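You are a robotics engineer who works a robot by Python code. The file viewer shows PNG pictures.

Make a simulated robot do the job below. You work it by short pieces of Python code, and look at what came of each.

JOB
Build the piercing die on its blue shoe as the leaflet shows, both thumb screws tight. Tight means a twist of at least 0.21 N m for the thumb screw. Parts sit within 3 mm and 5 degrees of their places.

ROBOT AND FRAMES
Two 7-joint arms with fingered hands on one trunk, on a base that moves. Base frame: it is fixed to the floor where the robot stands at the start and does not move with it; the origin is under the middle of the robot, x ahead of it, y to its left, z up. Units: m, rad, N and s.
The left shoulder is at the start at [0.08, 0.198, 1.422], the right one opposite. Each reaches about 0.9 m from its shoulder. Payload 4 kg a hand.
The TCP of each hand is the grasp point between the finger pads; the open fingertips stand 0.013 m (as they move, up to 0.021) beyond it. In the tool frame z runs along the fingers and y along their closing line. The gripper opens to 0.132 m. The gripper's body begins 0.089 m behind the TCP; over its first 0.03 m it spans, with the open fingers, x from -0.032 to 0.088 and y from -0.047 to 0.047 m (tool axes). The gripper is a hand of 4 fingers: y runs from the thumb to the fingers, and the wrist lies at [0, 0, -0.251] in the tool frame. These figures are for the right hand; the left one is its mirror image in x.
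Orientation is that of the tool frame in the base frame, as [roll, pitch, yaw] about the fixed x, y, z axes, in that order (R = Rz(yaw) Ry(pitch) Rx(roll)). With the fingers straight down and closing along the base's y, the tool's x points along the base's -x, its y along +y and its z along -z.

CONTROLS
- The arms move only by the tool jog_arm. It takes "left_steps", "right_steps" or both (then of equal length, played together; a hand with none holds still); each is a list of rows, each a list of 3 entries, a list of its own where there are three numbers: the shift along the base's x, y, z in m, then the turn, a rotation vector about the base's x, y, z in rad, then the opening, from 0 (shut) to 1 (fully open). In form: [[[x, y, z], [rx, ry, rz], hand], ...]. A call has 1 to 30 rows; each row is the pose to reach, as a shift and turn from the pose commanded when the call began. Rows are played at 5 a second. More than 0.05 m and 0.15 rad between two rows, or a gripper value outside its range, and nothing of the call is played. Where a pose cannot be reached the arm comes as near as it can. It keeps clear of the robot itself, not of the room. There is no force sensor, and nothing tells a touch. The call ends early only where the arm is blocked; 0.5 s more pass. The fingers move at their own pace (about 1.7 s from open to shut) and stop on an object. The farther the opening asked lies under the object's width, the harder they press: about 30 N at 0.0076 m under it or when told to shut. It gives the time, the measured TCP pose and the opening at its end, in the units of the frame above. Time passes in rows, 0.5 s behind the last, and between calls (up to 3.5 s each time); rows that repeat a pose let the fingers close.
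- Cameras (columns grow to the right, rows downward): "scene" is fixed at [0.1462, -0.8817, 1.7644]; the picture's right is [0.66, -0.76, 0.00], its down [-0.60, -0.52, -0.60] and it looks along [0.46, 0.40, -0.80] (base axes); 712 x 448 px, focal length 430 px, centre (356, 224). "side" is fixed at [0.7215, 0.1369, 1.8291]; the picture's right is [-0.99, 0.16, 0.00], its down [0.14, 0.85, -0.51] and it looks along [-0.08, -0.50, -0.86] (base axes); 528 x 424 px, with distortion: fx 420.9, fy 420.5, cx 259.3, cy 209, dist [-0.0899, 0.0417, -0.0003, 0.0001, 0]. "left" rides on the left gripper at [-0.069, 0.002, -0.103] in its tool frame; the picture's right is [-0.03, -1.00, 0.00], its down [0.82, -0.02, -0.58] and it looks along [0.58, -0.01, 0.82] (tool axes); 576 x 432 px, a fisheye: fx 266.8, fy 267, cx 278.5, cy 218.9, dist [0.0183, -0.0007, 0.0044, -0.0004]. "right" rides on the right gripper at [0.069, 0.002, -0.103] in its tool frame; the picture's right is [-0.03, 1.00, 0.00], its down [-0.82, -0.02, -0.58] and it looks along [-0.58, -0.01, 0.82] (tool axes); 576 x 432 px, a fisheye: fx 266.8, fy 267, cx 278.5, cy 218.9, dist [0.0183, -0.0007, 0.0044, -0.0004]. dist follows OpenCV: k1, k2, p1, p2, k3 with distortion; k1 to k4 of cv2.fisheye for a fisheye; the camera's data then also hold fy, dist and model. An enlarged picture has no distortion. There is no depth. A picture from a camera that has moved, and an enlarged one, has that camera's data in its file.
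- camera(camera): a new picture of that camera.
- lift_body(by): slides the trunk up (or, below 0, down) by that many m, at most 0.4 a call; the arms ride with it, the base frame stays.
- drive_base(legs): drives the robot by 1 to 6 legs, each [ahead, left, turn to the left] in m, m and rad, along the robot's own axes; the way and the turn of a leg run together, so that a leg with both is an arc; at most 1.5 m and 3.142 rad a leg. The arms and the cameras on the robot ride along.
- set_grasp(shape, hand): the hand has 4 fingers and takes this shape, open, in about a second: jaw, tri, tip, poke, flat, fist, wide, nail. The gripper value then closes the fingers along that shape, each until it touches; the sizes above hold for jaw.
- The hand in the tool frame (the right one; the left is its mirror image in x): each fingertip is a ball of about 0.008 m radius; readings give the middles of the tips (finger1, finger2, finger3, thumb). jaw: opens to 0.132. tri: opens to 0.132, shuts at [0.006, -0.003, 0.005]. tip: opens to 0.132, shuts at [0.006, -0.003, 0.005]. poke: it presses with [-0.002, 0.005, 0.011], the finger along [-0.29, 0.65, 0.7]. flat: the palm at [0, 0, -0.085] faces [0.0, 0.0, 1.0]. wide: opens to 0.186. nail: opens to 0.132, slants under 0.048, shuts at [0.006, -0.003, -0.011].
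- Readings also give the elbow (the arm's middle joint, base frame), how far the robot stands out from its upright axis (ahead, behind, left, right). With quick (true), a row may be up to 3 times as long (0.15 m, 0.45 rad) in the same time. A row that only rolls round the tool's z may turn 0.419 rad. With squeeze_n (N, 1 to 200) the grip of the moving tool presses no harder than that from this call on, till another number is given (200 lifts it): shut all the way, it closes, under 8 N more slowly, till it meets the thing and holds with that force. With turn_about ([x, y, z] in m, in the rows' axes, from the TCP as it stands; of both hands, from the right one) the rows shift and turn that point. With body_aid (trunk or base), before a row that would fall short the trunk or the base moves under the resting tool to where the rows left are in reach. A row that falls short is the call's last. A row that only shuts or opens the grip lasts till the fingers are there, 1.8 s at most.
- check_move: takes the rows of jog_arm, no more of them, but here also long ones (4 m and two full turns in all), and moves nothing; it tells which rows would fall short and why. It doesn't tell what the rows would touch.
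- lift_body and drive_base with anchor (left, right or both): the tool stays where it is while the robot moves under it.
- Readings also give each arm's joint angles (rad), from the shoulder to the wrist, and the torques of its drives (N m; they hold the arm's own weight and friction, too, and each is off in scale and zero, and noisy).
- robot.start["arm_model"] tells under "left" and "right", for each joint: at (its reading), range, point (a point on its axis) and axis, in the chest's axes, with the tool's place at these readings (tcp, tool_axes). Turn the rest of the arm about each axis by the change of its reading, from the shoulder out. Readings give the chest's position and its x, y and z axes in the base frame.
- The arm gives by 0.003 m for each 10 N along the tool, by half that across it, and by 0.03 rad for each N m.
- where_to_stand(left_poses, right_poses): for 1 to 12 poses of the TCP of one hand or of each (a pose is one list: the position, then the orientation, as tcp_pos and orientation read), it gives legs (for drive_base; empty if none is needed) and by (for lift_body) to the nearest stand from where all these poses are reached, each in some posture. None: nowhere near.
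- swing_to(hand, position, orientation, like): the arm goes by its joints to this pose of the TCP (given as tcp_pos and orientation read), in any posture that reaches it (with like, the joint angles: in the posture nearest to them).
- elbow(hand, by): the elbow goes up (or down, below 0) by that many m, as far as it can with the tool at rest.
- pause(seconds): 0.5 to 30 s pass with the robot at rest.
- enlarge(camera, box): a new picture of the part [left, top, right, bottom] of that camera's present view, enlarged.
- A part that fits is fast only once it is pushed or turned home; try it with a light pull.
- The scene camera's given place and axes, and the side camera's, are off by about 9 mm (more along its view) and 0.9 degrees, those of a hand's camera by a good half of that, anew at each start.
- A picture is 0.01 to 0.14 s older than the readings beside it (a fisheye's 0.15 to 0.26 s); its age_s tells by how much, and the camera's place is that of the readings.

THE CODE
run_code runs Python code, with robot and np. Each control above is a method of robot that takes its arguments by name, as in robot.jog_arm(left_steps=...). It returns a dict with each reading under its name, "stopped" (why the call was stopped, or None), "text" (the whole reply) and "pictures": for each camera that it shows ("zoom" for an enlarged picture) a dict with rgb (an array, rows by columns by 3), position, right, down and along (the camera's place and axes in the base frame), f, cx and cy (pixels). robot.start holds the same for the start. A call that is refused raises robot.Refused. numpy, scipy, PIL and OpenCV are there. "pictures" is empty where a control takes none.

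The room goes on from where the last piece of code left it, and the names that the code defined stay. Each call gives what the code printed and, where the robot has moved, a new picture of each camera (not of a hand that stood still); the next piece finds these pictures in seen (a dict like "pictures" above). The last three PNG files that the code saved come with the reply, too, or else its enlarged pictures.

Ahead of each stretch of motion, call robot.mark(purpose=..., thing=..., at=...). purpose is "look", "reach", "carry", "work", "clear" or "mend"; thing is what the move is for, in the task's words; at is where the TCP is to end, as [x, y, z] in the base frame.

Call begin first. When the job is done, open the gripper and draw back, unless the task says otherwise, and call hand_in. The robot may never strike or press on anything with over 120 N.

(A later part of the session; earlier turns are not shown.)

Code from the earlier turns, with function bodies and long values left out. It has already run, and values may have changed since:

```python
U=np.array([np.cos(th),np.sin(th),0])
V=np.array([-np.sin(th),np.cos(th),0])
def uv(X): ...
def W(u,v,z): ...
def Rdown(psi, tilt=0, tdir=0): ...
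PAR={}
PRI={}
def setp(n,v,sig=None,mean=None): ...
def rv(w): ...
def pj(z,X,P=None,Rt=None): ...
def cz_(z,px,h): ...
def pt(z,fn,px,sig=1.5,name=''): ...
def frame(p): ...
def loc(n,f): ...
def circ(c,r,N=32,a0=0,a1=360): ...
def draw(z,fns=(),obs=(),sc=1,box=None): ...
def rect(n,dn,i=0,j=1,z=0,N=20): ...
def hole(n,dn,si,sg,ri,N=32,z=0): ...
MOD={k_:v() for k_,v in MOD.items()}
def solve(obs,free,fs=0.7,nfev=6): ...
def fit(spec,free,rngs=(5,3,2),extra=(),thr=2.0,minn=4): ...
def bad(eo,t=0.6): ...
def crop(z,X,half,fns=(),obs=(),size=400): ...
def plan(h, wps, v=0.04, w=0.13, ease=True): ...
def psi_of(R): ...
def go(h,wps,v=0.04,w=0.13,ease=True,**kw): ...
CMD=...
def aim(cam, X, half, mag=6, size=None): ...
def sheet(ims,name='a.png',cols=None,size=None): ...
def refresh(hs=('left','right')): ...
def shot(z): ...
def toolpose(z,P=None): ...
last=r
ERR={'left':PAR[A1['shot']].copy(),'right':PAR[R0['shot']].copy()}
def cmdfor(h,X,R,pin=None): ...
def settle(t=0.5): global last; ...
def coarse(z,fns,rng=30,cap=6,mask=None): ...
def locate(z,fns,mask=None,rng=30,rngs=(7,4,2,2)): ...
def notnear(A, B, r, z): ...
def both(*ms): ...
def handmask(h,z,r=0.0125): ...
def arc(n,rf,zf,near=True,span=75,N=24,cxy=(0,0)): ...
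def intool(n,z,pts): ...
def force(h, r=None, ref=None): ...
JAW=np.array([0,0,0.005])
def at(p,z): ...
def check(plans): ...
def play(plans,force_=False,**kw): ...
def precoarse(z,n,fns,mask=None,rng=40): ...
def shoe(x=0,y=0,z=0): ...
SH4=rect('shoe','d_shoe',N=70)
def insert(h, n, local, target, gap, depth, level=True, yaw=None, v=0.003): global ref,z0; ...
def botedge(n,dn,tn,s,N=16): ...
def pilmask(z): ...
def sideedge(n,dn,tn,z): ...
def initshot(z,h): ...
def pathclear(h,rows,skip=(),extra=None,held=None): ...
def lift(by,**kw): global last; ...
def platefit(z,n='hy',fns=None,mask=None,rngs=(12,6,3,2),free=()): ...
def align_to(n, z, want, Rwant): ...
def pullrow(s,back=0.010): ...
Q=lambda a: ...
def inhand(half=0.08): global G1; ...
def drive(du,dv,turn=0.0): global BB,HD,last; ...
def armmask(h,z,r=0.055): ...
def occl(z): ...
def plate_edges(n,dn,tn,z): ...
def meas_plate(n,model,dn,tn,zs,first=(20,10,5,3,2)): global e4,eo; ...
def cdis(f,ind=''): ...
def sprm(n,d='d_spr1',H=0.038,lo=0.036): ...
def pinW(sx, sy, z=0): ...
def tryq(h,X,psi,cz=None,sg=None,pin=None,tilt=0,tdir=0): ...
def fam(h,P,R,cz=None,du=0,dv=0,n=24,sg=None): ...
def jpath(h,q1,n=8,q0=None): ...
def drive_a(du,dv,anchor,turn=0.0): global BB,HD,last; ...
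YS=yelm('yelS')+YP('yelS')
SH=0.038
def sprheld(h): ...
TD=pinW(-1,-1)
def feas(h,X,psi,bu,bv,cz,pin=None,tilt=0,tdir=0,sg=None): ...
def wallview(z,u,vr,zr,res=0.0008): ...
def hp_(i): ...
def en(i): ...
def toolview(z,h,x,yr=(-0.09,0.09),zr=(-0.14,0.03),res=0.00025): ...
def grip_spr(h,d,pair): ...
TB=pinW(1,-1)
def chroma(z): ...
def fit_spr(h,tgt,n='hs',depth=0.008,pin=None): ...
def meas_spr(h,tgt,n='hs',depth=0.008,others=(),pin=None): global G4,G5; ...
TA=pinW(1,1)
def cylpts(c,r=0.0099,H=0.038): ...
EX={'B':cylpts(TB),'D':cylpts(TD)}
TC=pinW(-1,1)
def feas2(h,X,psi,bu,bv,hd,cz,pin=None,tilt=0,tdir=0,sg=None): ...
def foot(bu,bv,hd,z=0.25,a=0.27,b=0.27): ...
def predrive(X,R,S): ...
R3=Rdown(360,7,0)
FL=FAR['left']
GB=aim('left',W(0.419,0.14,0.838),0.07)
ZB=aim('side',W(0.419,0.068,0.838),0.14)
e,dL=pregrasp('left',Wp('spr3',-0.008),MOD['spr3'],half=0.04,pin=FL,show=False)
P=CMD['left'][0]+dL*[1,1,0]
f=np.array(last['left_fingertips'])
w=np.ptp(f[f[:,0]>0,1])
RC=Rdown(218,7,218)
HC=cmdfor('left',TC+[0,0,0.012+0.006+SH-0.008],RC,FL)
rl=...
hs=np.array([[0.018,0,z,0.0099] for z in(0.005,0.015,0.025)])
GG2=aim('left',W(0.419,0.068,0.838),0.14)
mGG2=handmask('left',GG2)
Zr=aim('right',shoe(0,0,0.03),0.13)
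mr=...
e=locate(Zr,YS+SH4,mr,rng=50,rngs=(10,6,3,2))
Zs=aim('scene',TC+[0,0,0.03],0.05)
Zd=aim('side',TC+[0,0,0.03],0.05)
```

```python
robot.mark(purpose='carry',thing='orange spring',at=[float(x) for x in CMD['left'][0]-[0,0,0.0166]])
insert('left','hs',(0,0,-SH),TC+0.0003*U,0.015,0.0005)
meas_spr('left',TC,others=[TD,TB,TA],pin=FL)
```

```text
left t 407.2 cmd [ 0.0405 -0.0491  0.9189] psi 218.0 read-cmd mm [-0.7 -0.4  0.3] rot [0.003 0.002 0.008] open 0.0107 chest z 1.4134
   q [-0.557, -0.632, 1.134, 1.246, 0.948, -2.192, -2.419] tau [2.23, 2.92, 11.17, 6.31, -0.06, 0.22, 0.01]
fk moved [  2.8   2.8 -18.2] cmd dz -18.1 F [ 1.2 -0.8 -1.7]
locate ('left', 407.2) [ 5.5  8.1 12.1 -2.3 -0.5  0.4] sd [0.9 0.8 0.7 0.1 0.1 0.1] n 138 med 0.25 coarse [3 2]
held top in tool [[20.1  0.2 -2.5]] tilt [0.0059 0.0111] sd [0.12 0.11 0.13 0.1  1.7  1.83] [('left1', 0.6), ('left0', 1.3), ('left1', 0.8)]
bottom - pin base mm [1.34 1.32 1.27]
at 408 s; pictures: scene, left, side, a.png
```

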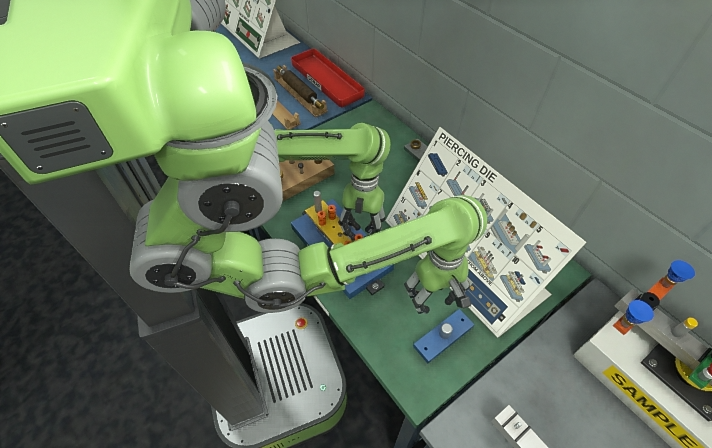

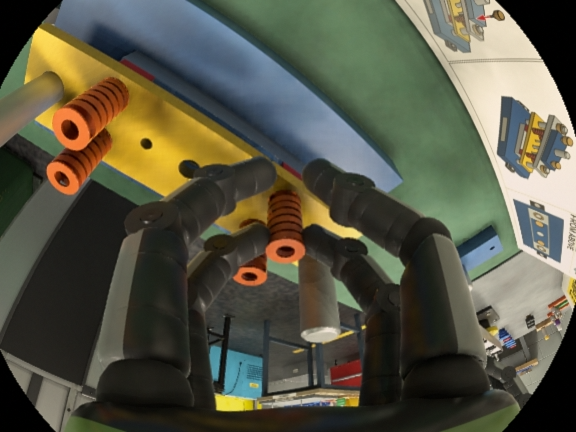

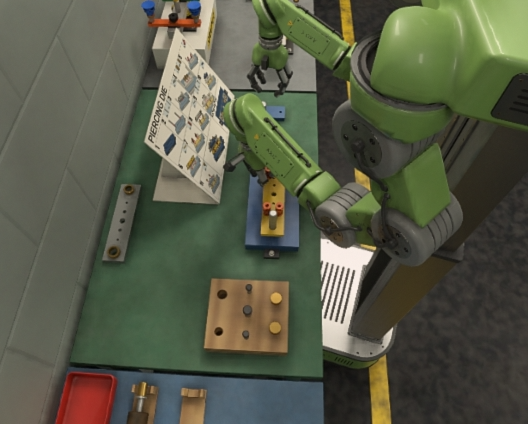

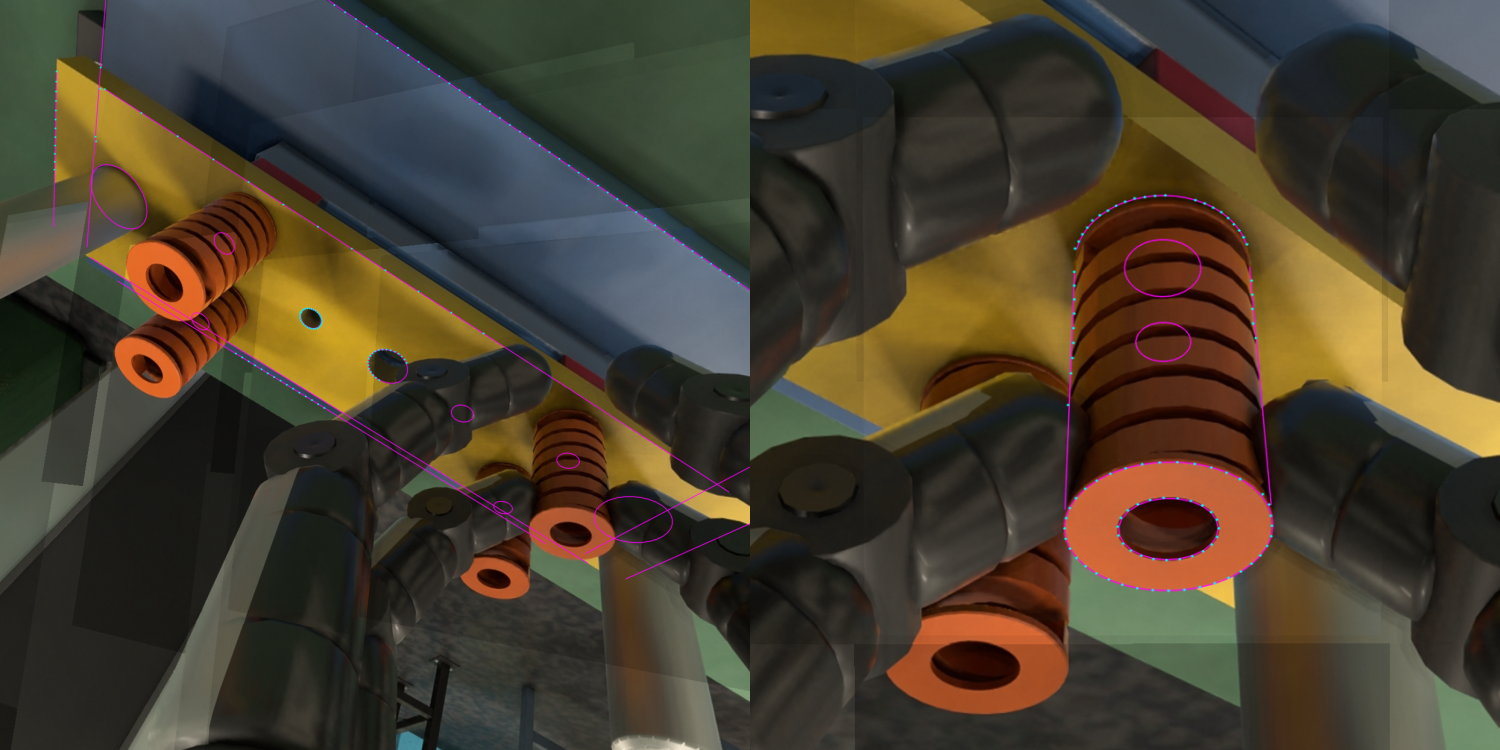

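```python
cdis(rect); cdis(hole); cdis(botedge); cdis(sideedge); cdis(meas_plate); cdis(plate_edges); cdis(platefit); cdis(align_to)
```

```text
rect('n', 'dn', 'i', 'j', 'z', 'N') l0 =>out; (((-1, -1), (1, -1)), ((1, -1), (1, 1)), ((1, 1), (-1, 1)), ((-1, 1), (-1, -1))) get_iter for_iter:to L2 unpack_sequence =>a, b; out .append loc n, a b t2 N dn i j z t5 <<lambda>> make_function set_function_attribute:closure set_function_attribute:defaults (2) (1) ; jump_backward end_for ; out ret ;
   <lambda>('P', 'a', 'b') seg a 0 [] P dn [] i [] * 2 / a 1 [] P dn [] j [] * 2 / z l3 b 0 [] P dn [] i [] * 2 / b 1 [] P dn [] j [] * 2 / z l3 N (3) ret ;
hole('n', 'dn', 'si', 'sg', 'ri', 'N', 'z') loc n N dn ri sg si z t6 <<lambda>> make_function set_function_attribute:closure (2) ret ;
   <lambda>('P',) circ sg P dn [] si [] * 0 z l3 P dn [] ri [] N (3) ret ;
botedge('n', 'dn', 'tn', 's', 'N') loc n N dn s tn t4 <<lambda>> make_function set_function_attribute:closure (2) ret ;
   <lambda>('P',) seg P dn [] 0 [] unary_negative 2 / s P dn [] 1 [] * 2 / P tn [] 0 [] unary_negative l3 P dn [] 0 [] 2 / s P dn [] 1 [] * 2 / P tn [] 0 [] unary_negative l3 N (3) ret ;
sideedge('n', 'dn', 'tn', 'z') frame PAR n [] (1) unpack_sequence =>o, R; botedge n, dn tn np .sign z 'position' [] o - R None None s2 1 t2 [] @ (1) (4) ret ;
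meas_plate('n', 'model', 'dn', 'tn', 'zs', 'first') locate G4 MOD 'dieS' [] SH4 + railm 'railR' (1) + both handmask 'right' G4 (2) pilmask G4 (1) hullmask G4 boxof n 0.26 0.08 0.025 0.015 (5) (2) (3) 40 ('rng',) (4) =>e4; PAR G4 'shot' [] [] .copy (0) ERR 'right' []=; zs get_iter z swap l0 swap get_iter for_iter:to L2 =>z, z; model plate_edges n, dn tn, z (4) + occl z (1) t3 list_append jump_backward end_for ; =>spec; =>z; spec None 1 binary_slice get_iter for_iter:to L4 unpack_sequence =>z, f; =>m; precoarse z, n f, m 25 ('rng',) (5) ; jump_backward end_for ; fit spec, n l1 first (3) unpack_sequence =>eo; =>sd; print np .round sd, n [] 1000 * 2 (2) bad eo (1) (2) ; rel n shoe 0 0 0.106 (3) PAR 'shoe' [] 3 [] (3) ; spec ret ; swap ; swap =>z; reraise
plate_edges('n', 'dn', 'tn', 'z') frame PAR n [] (1) unpack_sequence =>o, R; z 'position' [] o - R @ =>c; l0 =>out; abs c 1 [] (1) PAR dn [] 1 [] 2 / 0.02 + compare_op:bool(>) if_false out .append botedge n dn tn np .sign c 1 [] (1) 24 (5) (1) ; abs c 0 [] (1) PAR dn [] 0 [] 2 / 0.02 + compare_op:bool(>) if_false np .sign c 0 [] (1) =>s; out .append loc n dn s tn t3 <<lambda>> make_function set_function_attribute:closure (2) (1) ; out ret ;
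   <lambda>('P',) seg s P dn [] 0 [] * 2 / P dn [] 1 [] unary_negative 2 / P tn [] 0 [] unary_negative l3 s P dn [] 0 [] * 2 / P dn [] 1 [] 2 / P tn [] 0 [] unary_negative l3 16 (3) ret ;
platefit('z', 'n', 'fns', 'mask', 'rngs', 'free') fns copy to_bool if_true ; yelm n (1) YP n (1) + =>fns, mask; copy to_bool if_true ; handmask 'left' z (2) =>mask; precoarse z, n fns, mask 50 ('rng',) (5) ; fit z, fns mask t3 l1 n l1 list free (1) + rngs (3) unpack_sequence =>e, sd; toolpose z (1) unpack_sequence =>p, R; frame PAR n [] (1) unpack_sequence =>o, Rn; print 'centre in tool' np .round o, p - R @ 1000 * 1 (2) 'axes in tool' np .round R .T Rn @ 3 (2) .tolist (0) bad e (1) (5) ; e ret ;
align_to('n', 'z', 'want', 'Rwant') toolpose z (1) unpack_sequence =>p, R; frame PAR n [] (1) unpack_sequence =>o, Rn; Rn, Rwant .T @ =>Rt, o; Rt np .array want (1) @ - =>pt_; CMD 'left' [] 0 [] pt_, p - + Rt, R .T @ CMD 'left' [] 1 [] @ t2 ret ;
at 408 s; pictures: none, as the robot has not moved
```

```python
setp('d_gb',[0.098,0.0155,0.0115,0.0135,0.0095,0.010],[0.0005,0.003,0.002,0.003,0.002,0.003])   # x, big ro, big ri, small ro, small ri, height
setp('t_gry',[0.0137],[0.001])
def gbush(n):
    out=[]
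    for s,io,ii in((-1,1,2),(1,3,4)):
        for k in(io,ii): out.append(loc(n,lambda P,s=s,k=k:circ([s*P['d_gb'][0],0,P['d_gb'][5]],P['d_gb'][k],40)))
        def base(P,c,s=s,io=io): return arc(n,P['d_gb'][io],0.0,True,70,24,(s*P['d_gb'][0],0))(P,c)
        out.append(base)
    return out
def grym(n):
    d='d_gry'; return rect(n,d)+[hole(n,d,2,0,3),hole(n,d,2,1,4),hole(n,d,2,-1,4),hole(n,d,5,1,6),hole(n,d,5,-1,6)]
def gmask(n,z):
    o,R=frame(PAR[n]); return both(*[notnear(o+R@[s*0.098,0,0.002],o+R@[s*0.098,0,0.006],0.017,z) for s in(1,-1)])
ZS=aim('scene',W(0.419,0.15,0.838),0.06)
for z in(GG2,GB): 
    shot(z); PRI[z['shot']]=(PAR[z['shot']].copy(),np.array([0.004]*3+[0.003]*3))
d,X=coarse(GG2,grym('gry'),40,mask=mGG2); Xm=X.mean(0); solve([pt(GG2,lambda P,c:Xm,pj(GG2,Xm)+d,0.5)],[GG2['shot']])
def gspec(z,m=None): return [(z,grym('gry')+plate_edges('gry','d_gry','t_gry',z),both(gmask('gry',z),m)),(z,gbush('gry'),m or both(lambda q,X:np.ones(len(X),bool)))]
eo,sd=fit([s for z,m in((GG2,mGG2),(GB,None),(ZB,None)) for s in gspec(z,m)[:1]],['gry','t_gry',GG2['shot'],GB['shot']],(10,5,3,2))
print(PAR['gry'],PAR['t_gry'],bad(eo))
sheet([draw(GG2,grym('gry')+gbush('gry'),eo),draw(GB,grym('gry')+gbush('gry'),eo),draw(ZB,grym('gry')+gbush('gry'),eo)],'a.png',3,700)
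```

```text
[ 0.4194  0.0676  0.8334 -1.563 ] [0.014] [('left9', 0.8), ('side3', 0.8), ('side6', 0.9), ('side9', 0.7), ('side10', 1.5)]
at 408 s; pictures: none, as the robot has not moved
```

View /workdir/runs/start0/a.png

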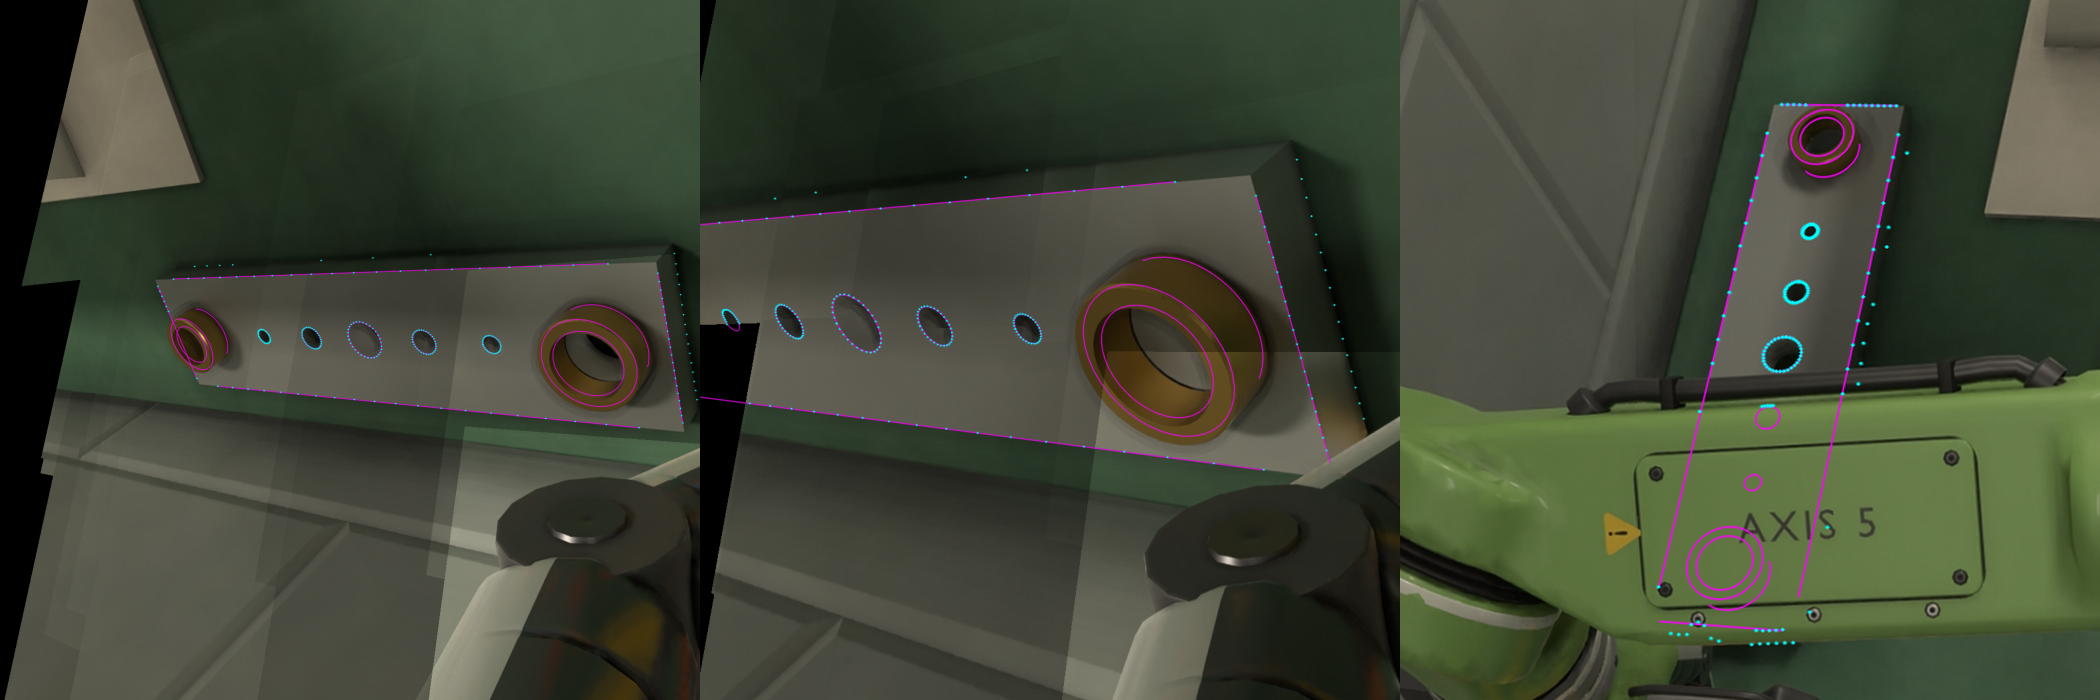

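```python
ZB=aim('side',W(0.419,0.068,0.838),0.14)
setp('d_gb',[0.098,0.0163,0.0117,0.0143,0.0097,0.010],[0.0003,0.003,0.002,0.003,0.002,0.003])
spec=[s for z,m in((GG2,mGG2),(GB,None),(ZB,None)) for s in gspec(z,m)]
PRI['gry']=(PAR['gry'].copy(),np.array([0.003,0.003,0.001,0.02])); PRI['d_gry']=(PAR['d_gry'].copy(),np.full(7,0.0003))
eo,sd=fit(spec,['gry','t_gry','d_gb','d_gry',GG2['shot'],GB['shot']],(8,5,3,2))
print(PAR['gry'],PAR['t_gry'],PAR['d_gb'],PAR['d_gry'],bad(eo))
o,R=frame(PAR['gry'])
sheet([crop(GG2,o+R@[0.098,0,0.005],0.03,gbush('gry'),eo,500),crop(GB,o+R@[-0.098,0,0.005],0.03,gbush('gry'),eo,500),draw(ZB,grym('gry')+gbush('gry'),eo)],'a.png',3,600)
```

```text
[ 0.4191  0.0681  0.8339 -1.5622] [0.0139] [0.0983 0.0161 0.012  0.014  0.0099 0.012 ] [0.2407 0.0582 0.0291 0.0081 0.0051 0.0582 0.0035] [('left0', 1.1), ('left5', 0.7), ('left9', 1.2), ('left0', 1.0), ('left2', 1.3), ('side9', 1.5), ('side3', 0.6)]
at 408 s; pictures: a.png
```

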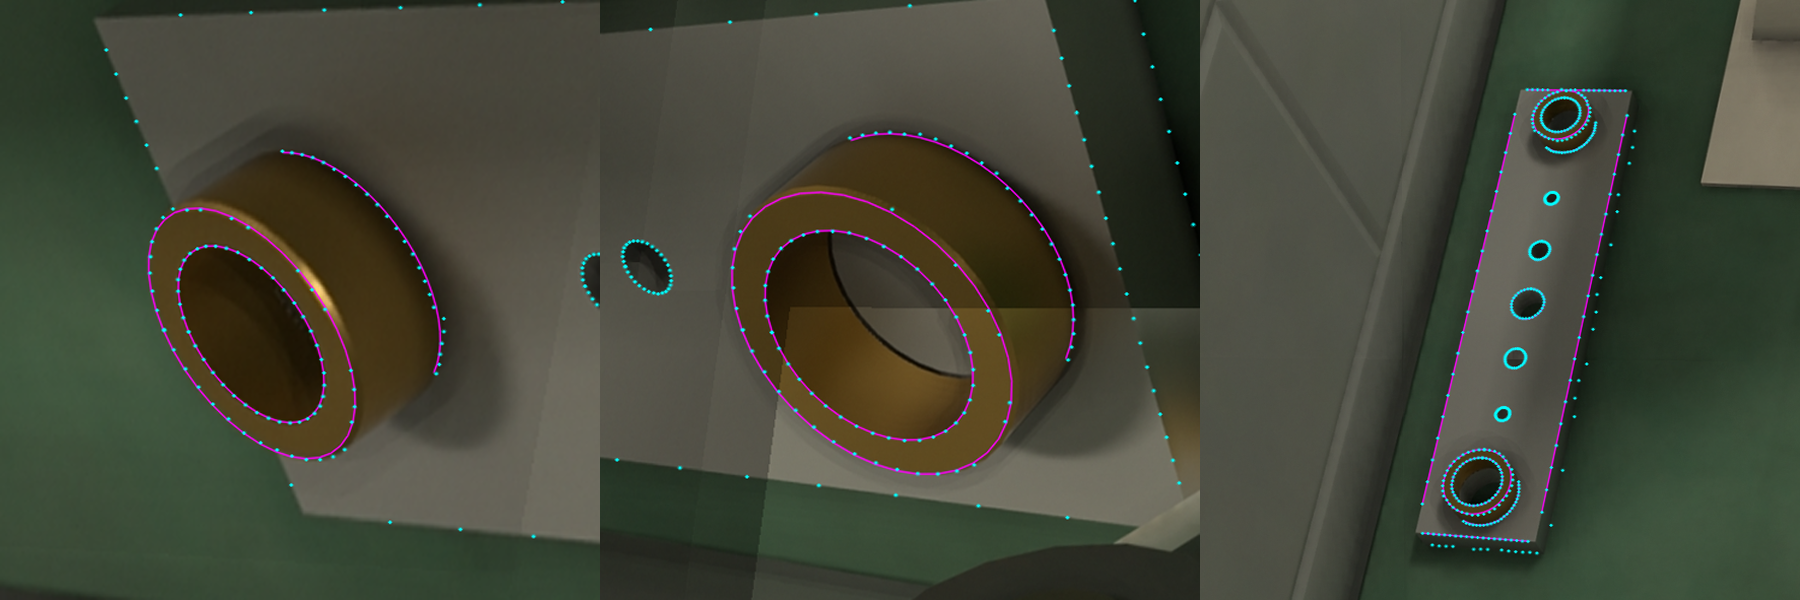

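```python
p,Rn,_=CMD['left']; MOD['gry']=grym('gry')
robot.mark(purpose='clear',thing='orange spring',at=[float(x) for x in p+[0,0,0.04]])
play({'left':[(p,Rn,0.032)]})
RG=Rdown(np.degrees(PAR['gry'][3])+360); HG=cmdfor('left',W(0.380,0.068,0.868),RG,JAW)
robot.mark(purpose='reach',thing='grey punch holder',at=[float(x) for x in HG])
rl=plan('left',[(p+[0,0,0.03],None,None,0.015),(p+[0,0,0.058]+0.015*U+0.015*V,Rdown(222,4,222),None,0.025),(W(0.13,0.08,0.985),Rdown(245),0.06),(W(0.25,0.115,0.98),RG,0.11),(W(0.335,0.09,0.975),RG,0.132)],v=0.042)
EX['C']=cylpts(TC); SK=('spr1','spr2','spr3')
pathclear('left',rl,skip=SK,extra=EX)
play({'left':rl})
lift(-0.075)
rl=plan('left',[(HG,RG,0.132)],v=0.02); pathclear('left',rl,skip=SK)
play({'left':rl})
settle(); refresh()
GG=aim('left',W(0.42,0.068,0.836),0.14,mag=4)
e=locate(GG,grym('gry')+gbush('gry'),handmask('left',GG),rng=60,rngs=(10,5,3,2)); ERR['left']=PAR[GG['shot']].copy()
print(last['left_fingertips'])
A=aim('side',CMD['left'][0]+[0,0,0.03],0.13)
sheet([draw(GG,grym('gry')+gbush('gry'),e),toolview(A,'left',-0.018,(-0.11,0.11),(-0.14,0.06),0.0003)],'a.png',2,900)
```

```text
left t 408.9 cmd [ 0.0405 -0.0491  0.9189] psi 218.0 read-cmd mm [-0.9  1.  -1.5] rot [0.003 0.002 0.008] open 0.0307 chest z 1.4134
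   q [-0.557, -0.632, 1.133, 1.246, 0.946, -2.19, -2.421] tau [2.34, 3.17, 10.92, 6.1, -0.02, 0.16, 0.01]
{'pA': (20, 1), 'pB': (44, 6), 'B': (41, 0), 'D': (10, 0), 'A': (31, 0), 'C': (6, 0)} rows 14
left t 412.9 cmd [0.335 0.09  0.975] psi 270.5 read-cmd mm [-1.   0.  -1.3] rot [-0.001  0.001  0.008] open 0.131 chest z 1.4147
   q [0.01, 0.122, 0.983, 0.656, 0.771, -2.192, -2.107] tau [2.16, 10.81, 13.23, 6.08, -0.3, 0.07, 0.03]
[] None
left t 414.3 cmd [0.335 0.09  0.9  ] psi 270.5 read-cmd mm [-0.2  0.4 -0.2] rot [-0.001  0.001  0.008] open 0.131 chest z 1.3452
   q [0.012, 0.138, 0.92, 0.707, 0.775, -2.197, -2.103] tau [2.3, 11.61, 12.66, 5.92, -0.35, 0.15, -0.03]
right t 414.3 cmd [ 0.0357 -0.303   0.91  ] psi 254.4 read-cmd mm [-3.7 -1.5 -0.4] rot [-0.002  0.003 -0.002] open 0.035 chest z 1.3452
   q [0.19, -0.668, 1.196, 1.407, 2.147, 2.51, -1.166] tau [-1.03, 6.44, 12.79, 4.79, 0.11, 0.08, 0.22]
{'leaf': (48, 1), 'wall': (14, 3)} rows 4
left t 415.6 cmd [0.3821 0.0689 0.8726] psi 270.5 read-cmd mm [-1.3  1.9 -0.8] rot [-0.001  0.001  0.008] open 0.131 chest z 1.3452
   q [-0.003, 0.447, 0.623, 0.548, 0.649, -1.977, -2.213] tau [2.26, 13.49, 13.03, 6.08, -0.38, 0.17, -0.04]
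locate ('left', 415.6) [-0.4  1.9 10.1 -1.7  0.  -1.6] sd [0.6 1.4 0.3 0.1 0.  0.1] n 362 med 0.21 coarse [-2  6]
[[-0.0181, 0.074, 0.005], [0.0188, 0.0747, 0.0052], [0.0182, -0.075, 0.005], [-0.0189, -0.0737, 0.005]]
at 416 s; pictures: scene, right, left, side, a.png
```

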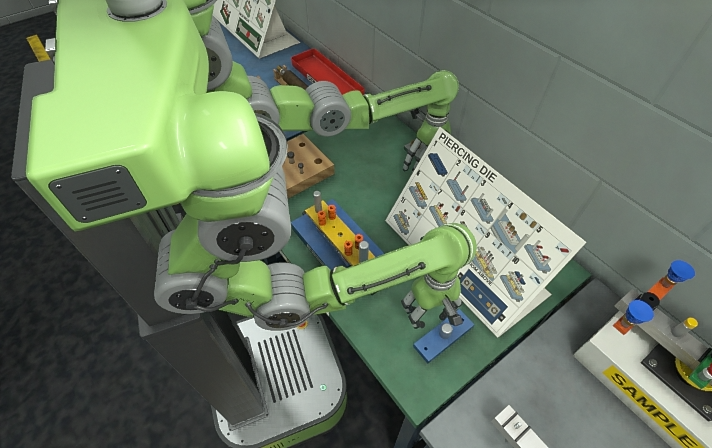

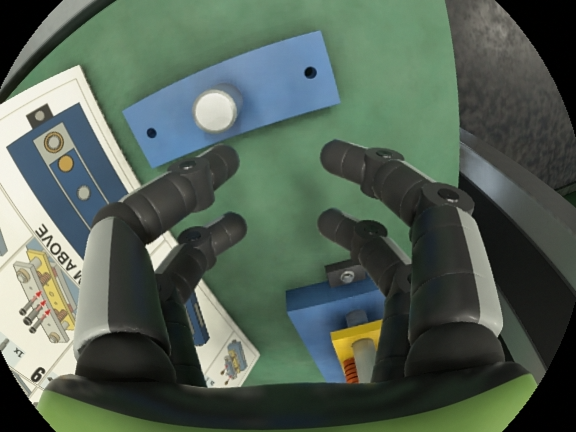

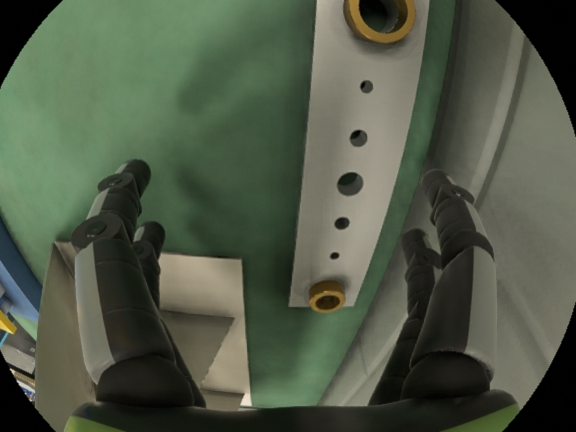

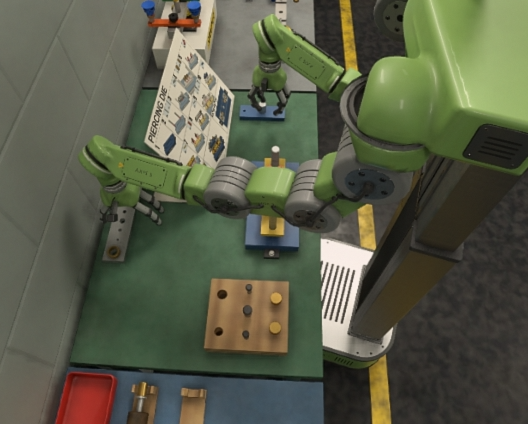

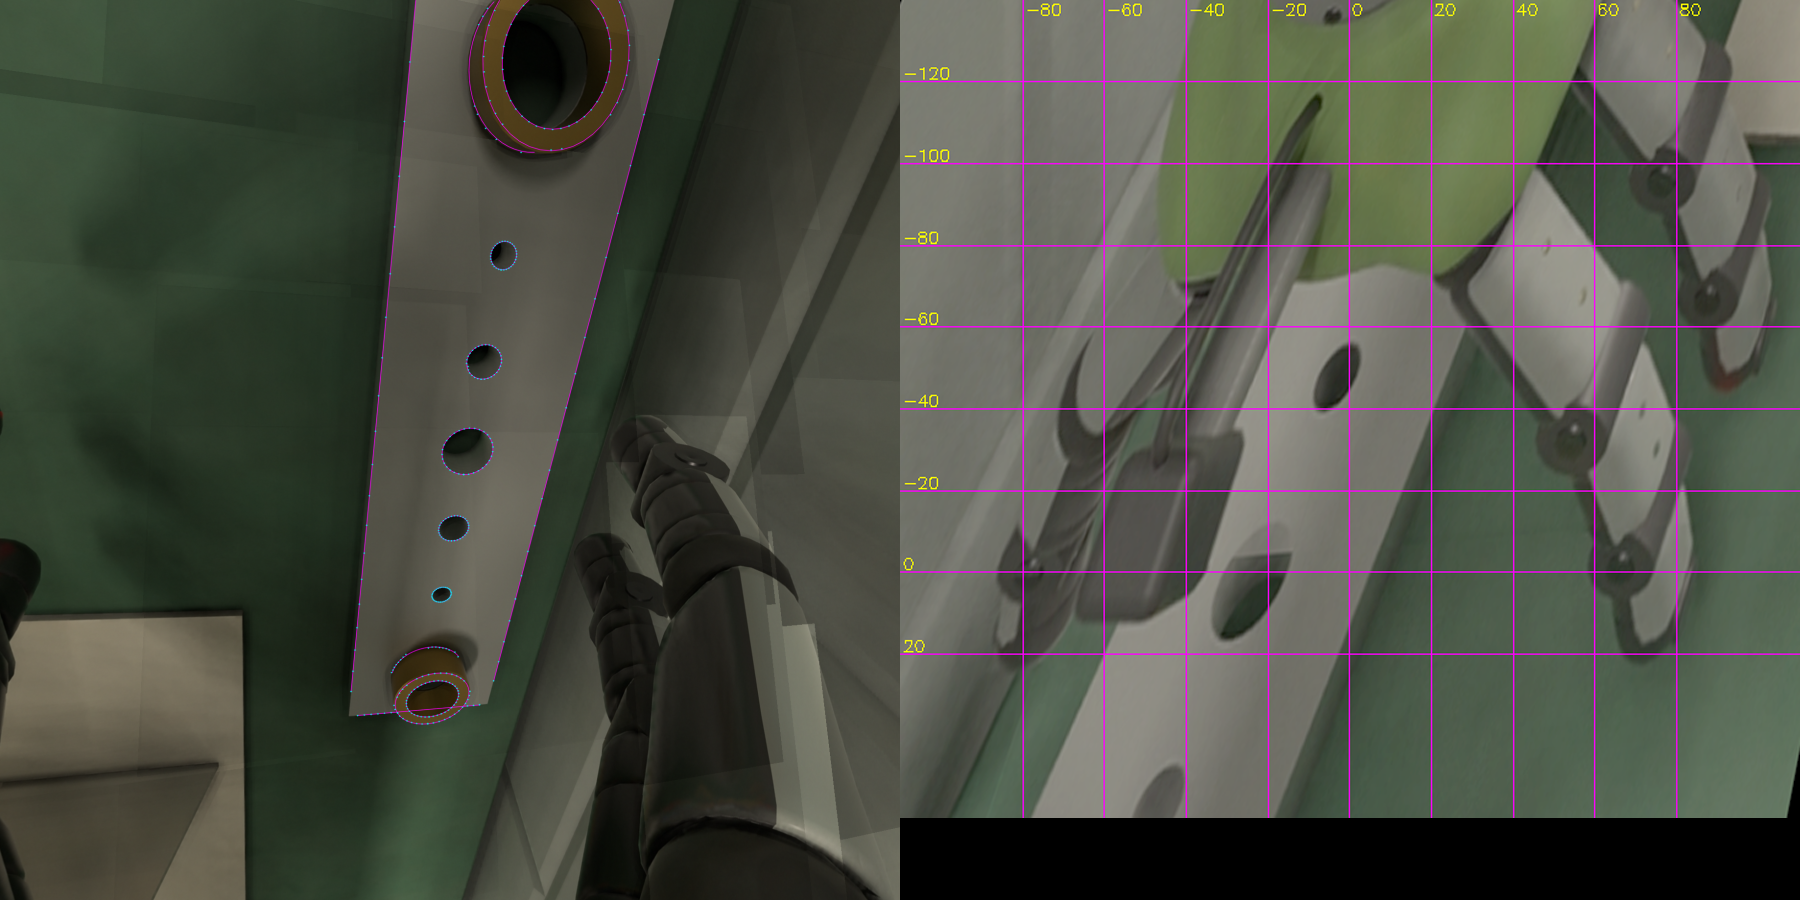

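```python
o,Rg=frame(PAR['gry'])
Rt=rv(-ERR['left'][:3])@RG
Xg=o+Rg@[0,-0.0316,0]; print(uv(Xg))
Xg=Xg-[0,0,0.0045]
PG=cmdfor('left',Xg,Rt,JAW)
robot.mark(purpose='reach',thing='grey punch holder',at=[float(x) for x in PG])
ref=last
go('left',[(at(PG,0.86),Rt,None,0.008),(PG+[0,0,0.008],Rt,None,0.008),(PG,Rt,None,0.004)])
print('F',np.round(force('left',ref=ref),1))
def look_gry(n='gry',X=None,fitplate=False):
    global GG
    settle(); refresh(['left'])
    GG=aim('left',frame(PAR[n])[0] if X is None else X,0.12,mag=4)
    e=locate(GG,grym(n)+gbush(n),handmask('left',GG),rng=60,rngs=(10,5,3,2)); ERR['left']=PAR[GG['shot']].copy()
    print('plate centre in tool',np.round(intool(n,GG,[(0,0,0),(0.1,0,0),(-0.1,0,0)])*1000,1).tolist(),last['left_fingertips'])
    return e
e=look_gry(); sheet([draw(GG,grym('gry')+gbush('gry'),e)],'a.png',1,900)
```

```text
[0.3875 0.0678 0.8339]
left t 418.6 cmd [0.3892 0.0682 0.836 ] psi 269.9 read-cmd mm [-1.9  0.5 -1.3] rot [-0.004 -0.003  0.007] open 0.131 chest z 1.3452
   q [-0.002, 0.532, 0.471, 0.51, 0.574, -1.82, -2.302] tau [2.77, 14.3, 13.23, 5.94, -0.17, 0.04, 0.04]
F [-0.2 -0.5 -0.6]
locate ('left', 418.6) [-6.4 -0.2 12.1 -2.5  0.1 -0.6] sd [0.5 1.2 0.3 0.  0.  0.1] n 302 med 0.19 coarse [ 3 -8]
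plate centre in tool [[-0.0, -32.3, 1.6], [100.0, -32.1, 2.1], [-100.0, -32.5, 1.0]] [[-0.0181, 0.074, 0.005], [0.0188, 0.0747, 0.0052], [0.0182, -0.075, 0.005], [-0.0189, -0.0737, 0.005]]
at 419 s; pictures: scene, left, side, a.png
```

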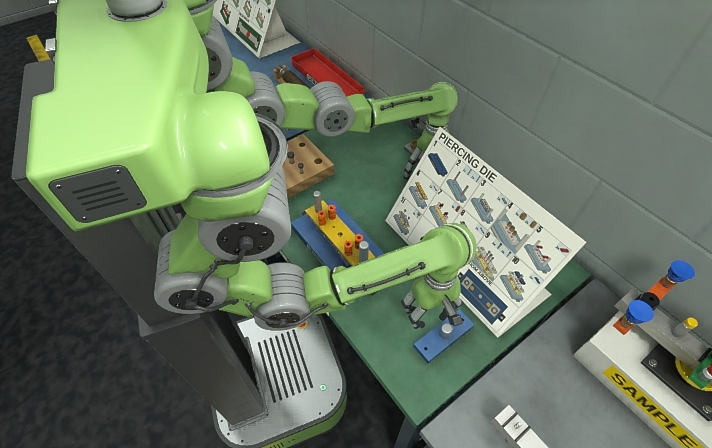

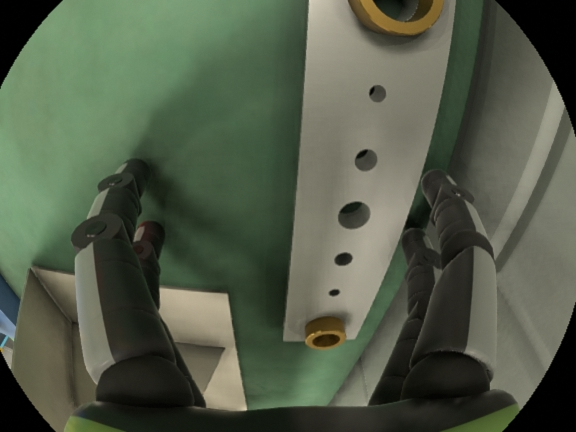

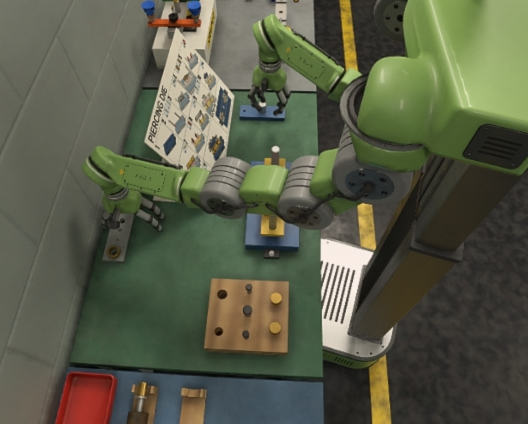

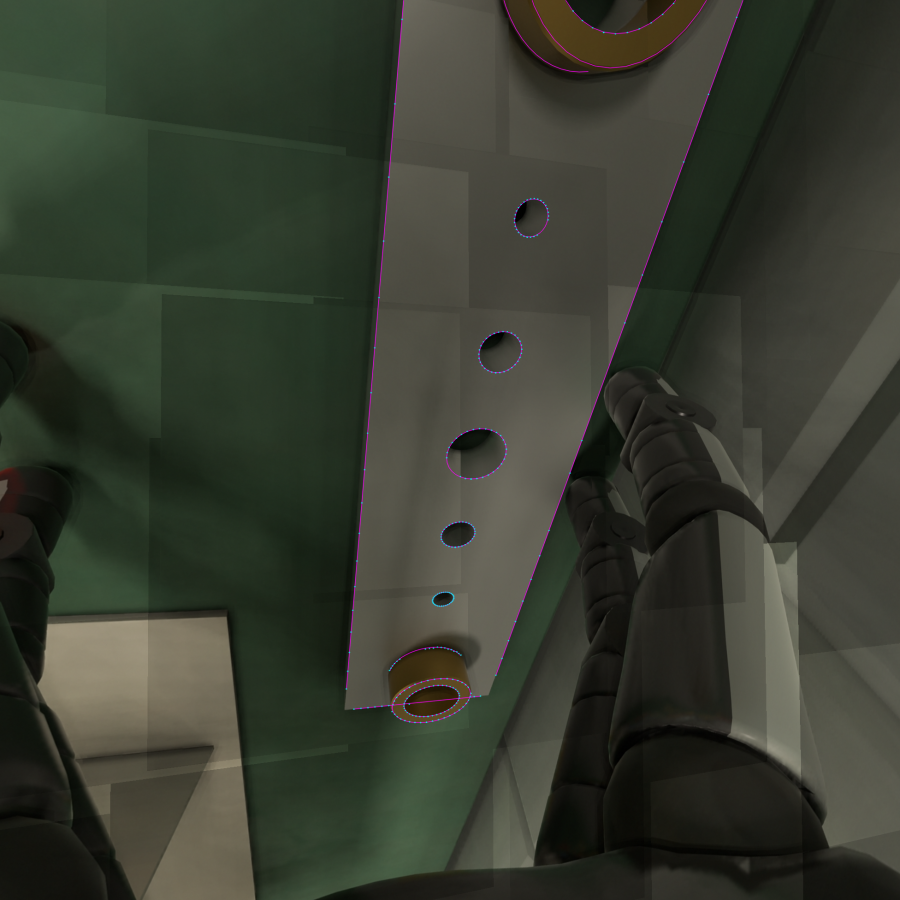

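```python
P=CMD['left'][0]-[0,0,0.0013]; R=CMD['left'][1]
robot.mark(purpose='work',thing='grey punch holder',at=[float(x) for x in P])
ref=last
play({'left':[(P,R,g) for g in(0.124,0.116,0.108,0.100,0.092)]},squeeze_n=30)
print('F',np.round(force('left',ref=ref),1),last['left_fingertips'])
def track_gry(n='gry'):
    global GG
    settle(); refresh(['left'])
    GG=aim('left',frame(PAR[n])[0]-0.01*U,0.12,mag=4); initshot(GG,'left')
    PRI[n]=(PAR[n].copy(),np.array([0.03,0.01,0.002,0.1])); M=grym(n)+gbush(n); m=handmask('left',GG)
    precoarse(GG,n,M[4:9],m,rng=220); e,sd=fit([(GG,M,m)],[n],(25,12,6,3,2))
    print(PAR[n],'in tool',np.round(intool(n,GG,[(0,0,0),(0.1,0,0),(-0.1,0,0)])*1000,1).tolist(),last['left_fingertips'],bad(e))
    sheet([draw(GG,M,e)],'a.png',1,800)
track_gry()
```

```text
left t 422.9 cmd [0.3892 0.0682 0.8347] psi 269.9 read-cmd mm [-1.2  2.2 -0.4] rot [-0.001  0.     0.01 ] open 0.0857 chest z 1.3456
   q [-0.002, 0.541, 0.464, 0.503, 0.572, -1.82, -2.302] tau [2.18, 13.58, 12.39, 5.77, -0.19, -0.01, 0.02]
F [1.  0.3 0.1] [[-0.019, 0.0491, 0.0067], [0.0181, 0.0504, 0.0065], [0.0175, -0.0503, 0.0061], [-0.0178, -0.0521, 0.0056]]
[ 0.3942  0.0672  0.8329 -1.6018] in tool [[0.6, -7.4, 1.2], [100.5, -3.2, 1.7], [-99.4, -11.5, 0.7]] [[-0.0177, 0.0556, 0.0045], [0.018, 0.0548, 0.0053], [0.0176, -0.0541, 0.0043], [-0.0174, -0.0541, 0.0049]] [('left4', 0.7), ('left5', 1.2), ('left6', 1.3), ('left7', 0.9), ('left8', 1.4), ('left13', 1.2), ('left14', 0.9)]
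at 423 s; pictures: scene, left, side, a.png
```

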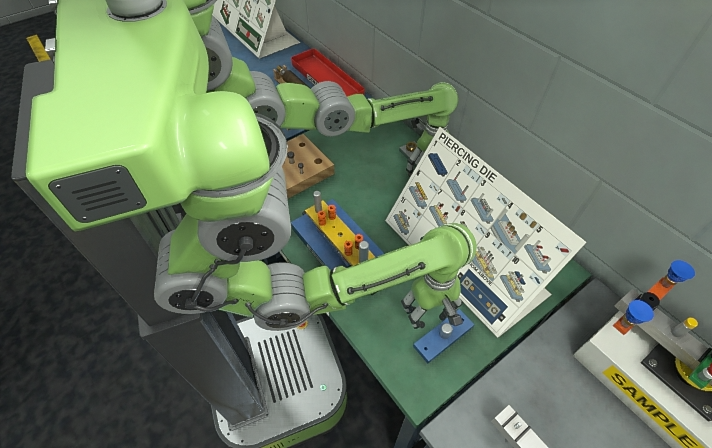

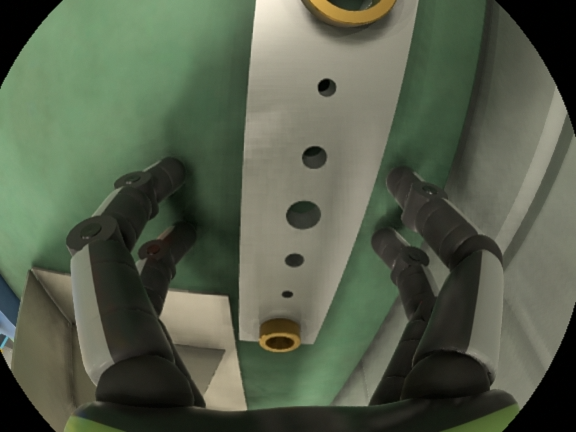

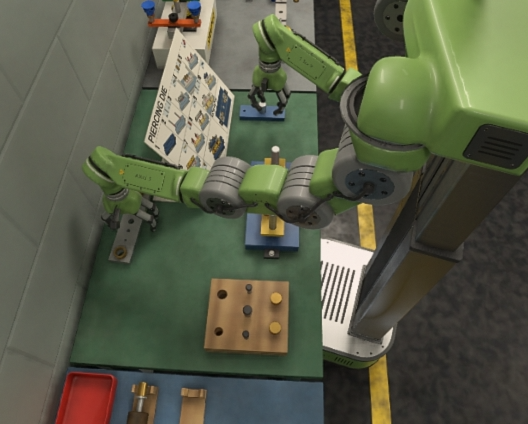

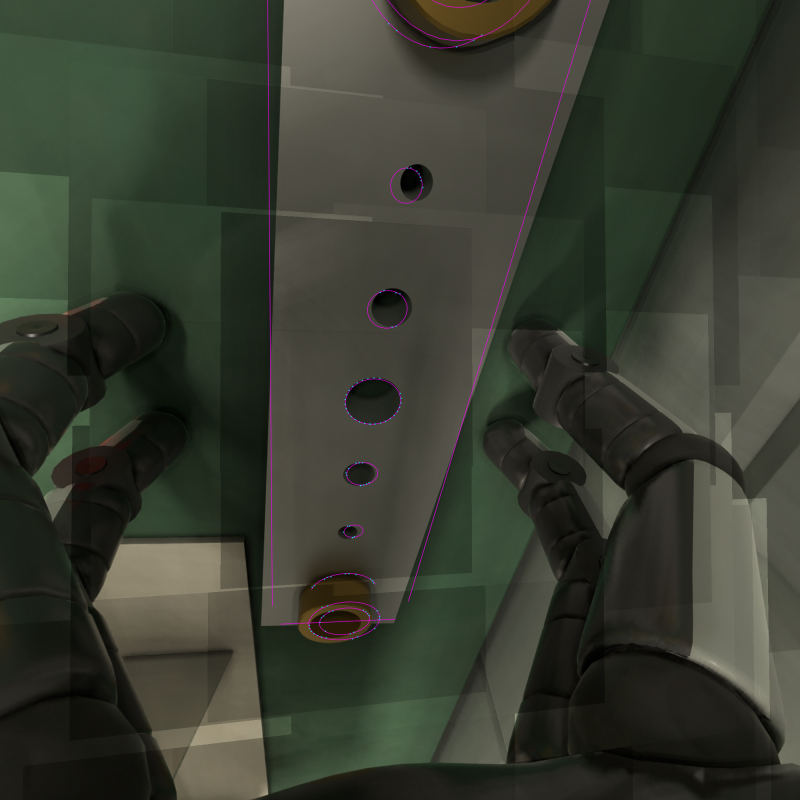

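```python
n='gry'; PAR[n][3]=-1.655; M=grym(n)+gbush(n); m=handmask('left',GG); PRI[n]=(PAR[n].copy(),np.array([0.03,0.01,0.002,0.1]))
e,sd=fit([(GG,M,m)],[n],(20,12,6,3,2))
print(PAR[n],'in tool',np.round(intool(n,GG,[(0,0,0),(0.1,0,0),(-0.1,0,0)])*1000,1).tolist(),bad(e))
o,Rg=frame(PAR[n]); print([uv(o+Rg@[0.12,s*0.029,0]) for s in(1,-1)])
s=GG['rgb'].shape[0]/800
print('leaf foot',uv(cz_(GG,(245*s,537*s),0.8235)),uv(cz_(GG,(266*s,790*s),0.8235)))
sheet([draw(GG,M,e)],'a.png',1,800)
```

```text
[ 0.394   0.0685  0.8346 -1.637 ] in tool [[-0.7, -7.2, -0.4], [99.0, 0.5, 0.1], [-100.4, -14.9, -1.0]] [('left1', 0.6), ('left8', 1.0), ('left9', 0.6)]
[array([ 0.415 , -0.0532,  0.8346]), array([ 0.3571, -0.0494,  0.8346])]
leaf foot [ 0.3518 -0.0049  0.8235] [ 0.3465 -0.3134  0.8235]
at 423 s; pictures: a.png
```

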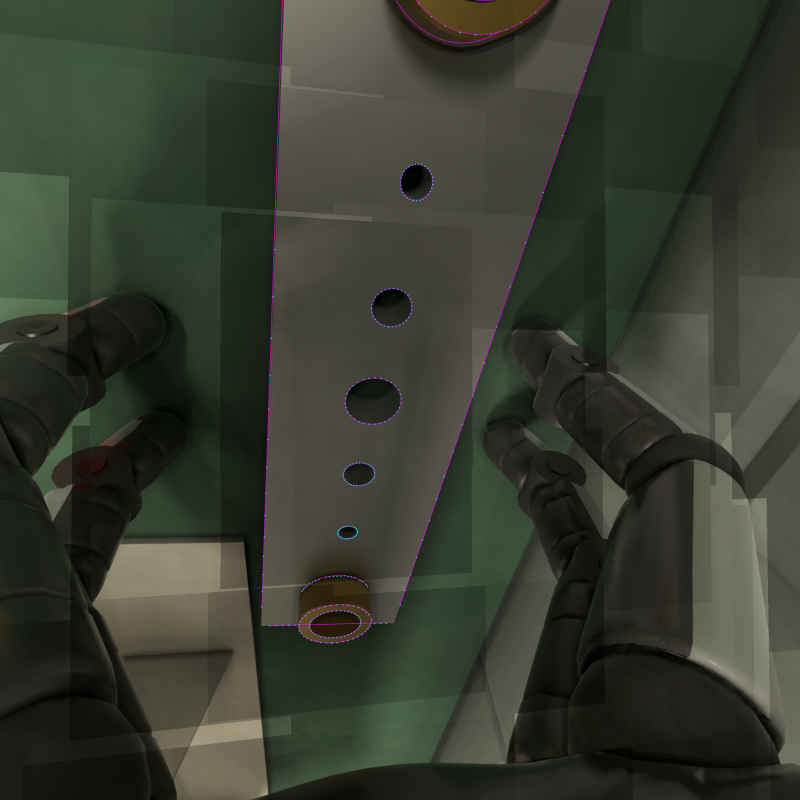

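```python
o,Rg=frame(PAR['gry']); p,Rtool=toolpose(GG)
yaw=np.arctan2((Rtool.T@Rg[:,0])[1],(Rtool.T@Rg[:,0])[0])
Rn=rv([0,0,-yaw])@CMD['left'][1]; P=CMD['left'][0]+(o-(p+Rtool@JAW))*[1,1,0]
print(uv(P),psi_of(Rn))
robot.mark(purpose='reach',thing='grey punch holder',at=[float(x) for x in P])
p0,R0_,_=CMD['left']; ref=last
play({'left':[((p0+P)/2,rv([0,0,-yaw/2])@R0_,0.084),(P,Rn,0.076),(P,Rn,0.0),(P,Rn,0.0)]},squeeze_n=30)
print('F',np.round(force('left',ref=ref),1),last['left_fingertips'])
def track_gry(n='gry',rng=40,tilt=False,half=0.12):
    global GG
    settle(); refresh(['left'])
    GG=aim('left',CMD['left'][0],half,mag=4); initshot(GG,'left')
    M=grym(n)+gbush(n); m=handmask('left',GG)
    precoarse(GG,n,M[4:9],m,rng=rng); e,sd=fit([(GG,M,m)],[n],(20,12,6,3,2))
    print(PAR[n],'in tool',np.round(intool(n,GG,[(0,0,0),(0.1,0,0),(-0.1,0,0),(0,0.029,0),(0,-0.029,0)])*1000,1).tolist(),last['left_fingertips'],bad(e))
    sheet([draw(GG,M,e)],'a.png',1,800)
PRI['gry']=(PAR['gry'].copy(),np.array([0.01,0.01,0.003,0.1])); track_gry()
```

```text
[0.3964 0.0689 0.8347] 265.51105285332875
left t 426.0 cmd [0.3964 0.0689 0.8347] psi 265.5 read-cmd mm [-1.8  0.7 -0.6] rot [-0.002  0.004  0.012] open 0.0516 chest z 1.3455
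   q [0.003, 0.593, 0.415, 0.482, 0.562, -1.798, -2.391] tau [2.41, 15.02, 12.65, 5.67, -0.21, -0.16, 0.02]
F [ 0.8 -0.1 -1.3] [[-0.0186, 0.0325, 0.0051], [0.0179, 0.0335, 0.0053], [0.0182, -0.0341, 0.0048], [-0.018, -0.0348, 0.0042]]
[ 0.3939  0.0684  0.8345 -1.6408] in tool [[0.1, 0.0, -0.4], [100.1, 0.4, 0.1], [-99.9, -0.4, -0.9], [0.2, -29.0, -0.3], [-0.0, 29.0, -0.5]] [[-0.0186, 0.0325, 0.0051], [0.0179, 0.0335, 0.0053], [0.0182, -0.0341, 0.0048], [-0.018, -0.0348, 0.0042]] [('left1', 0.8), ('left8', 0.9)]
at 427 s; pictures: scene, left, side, a.png
```

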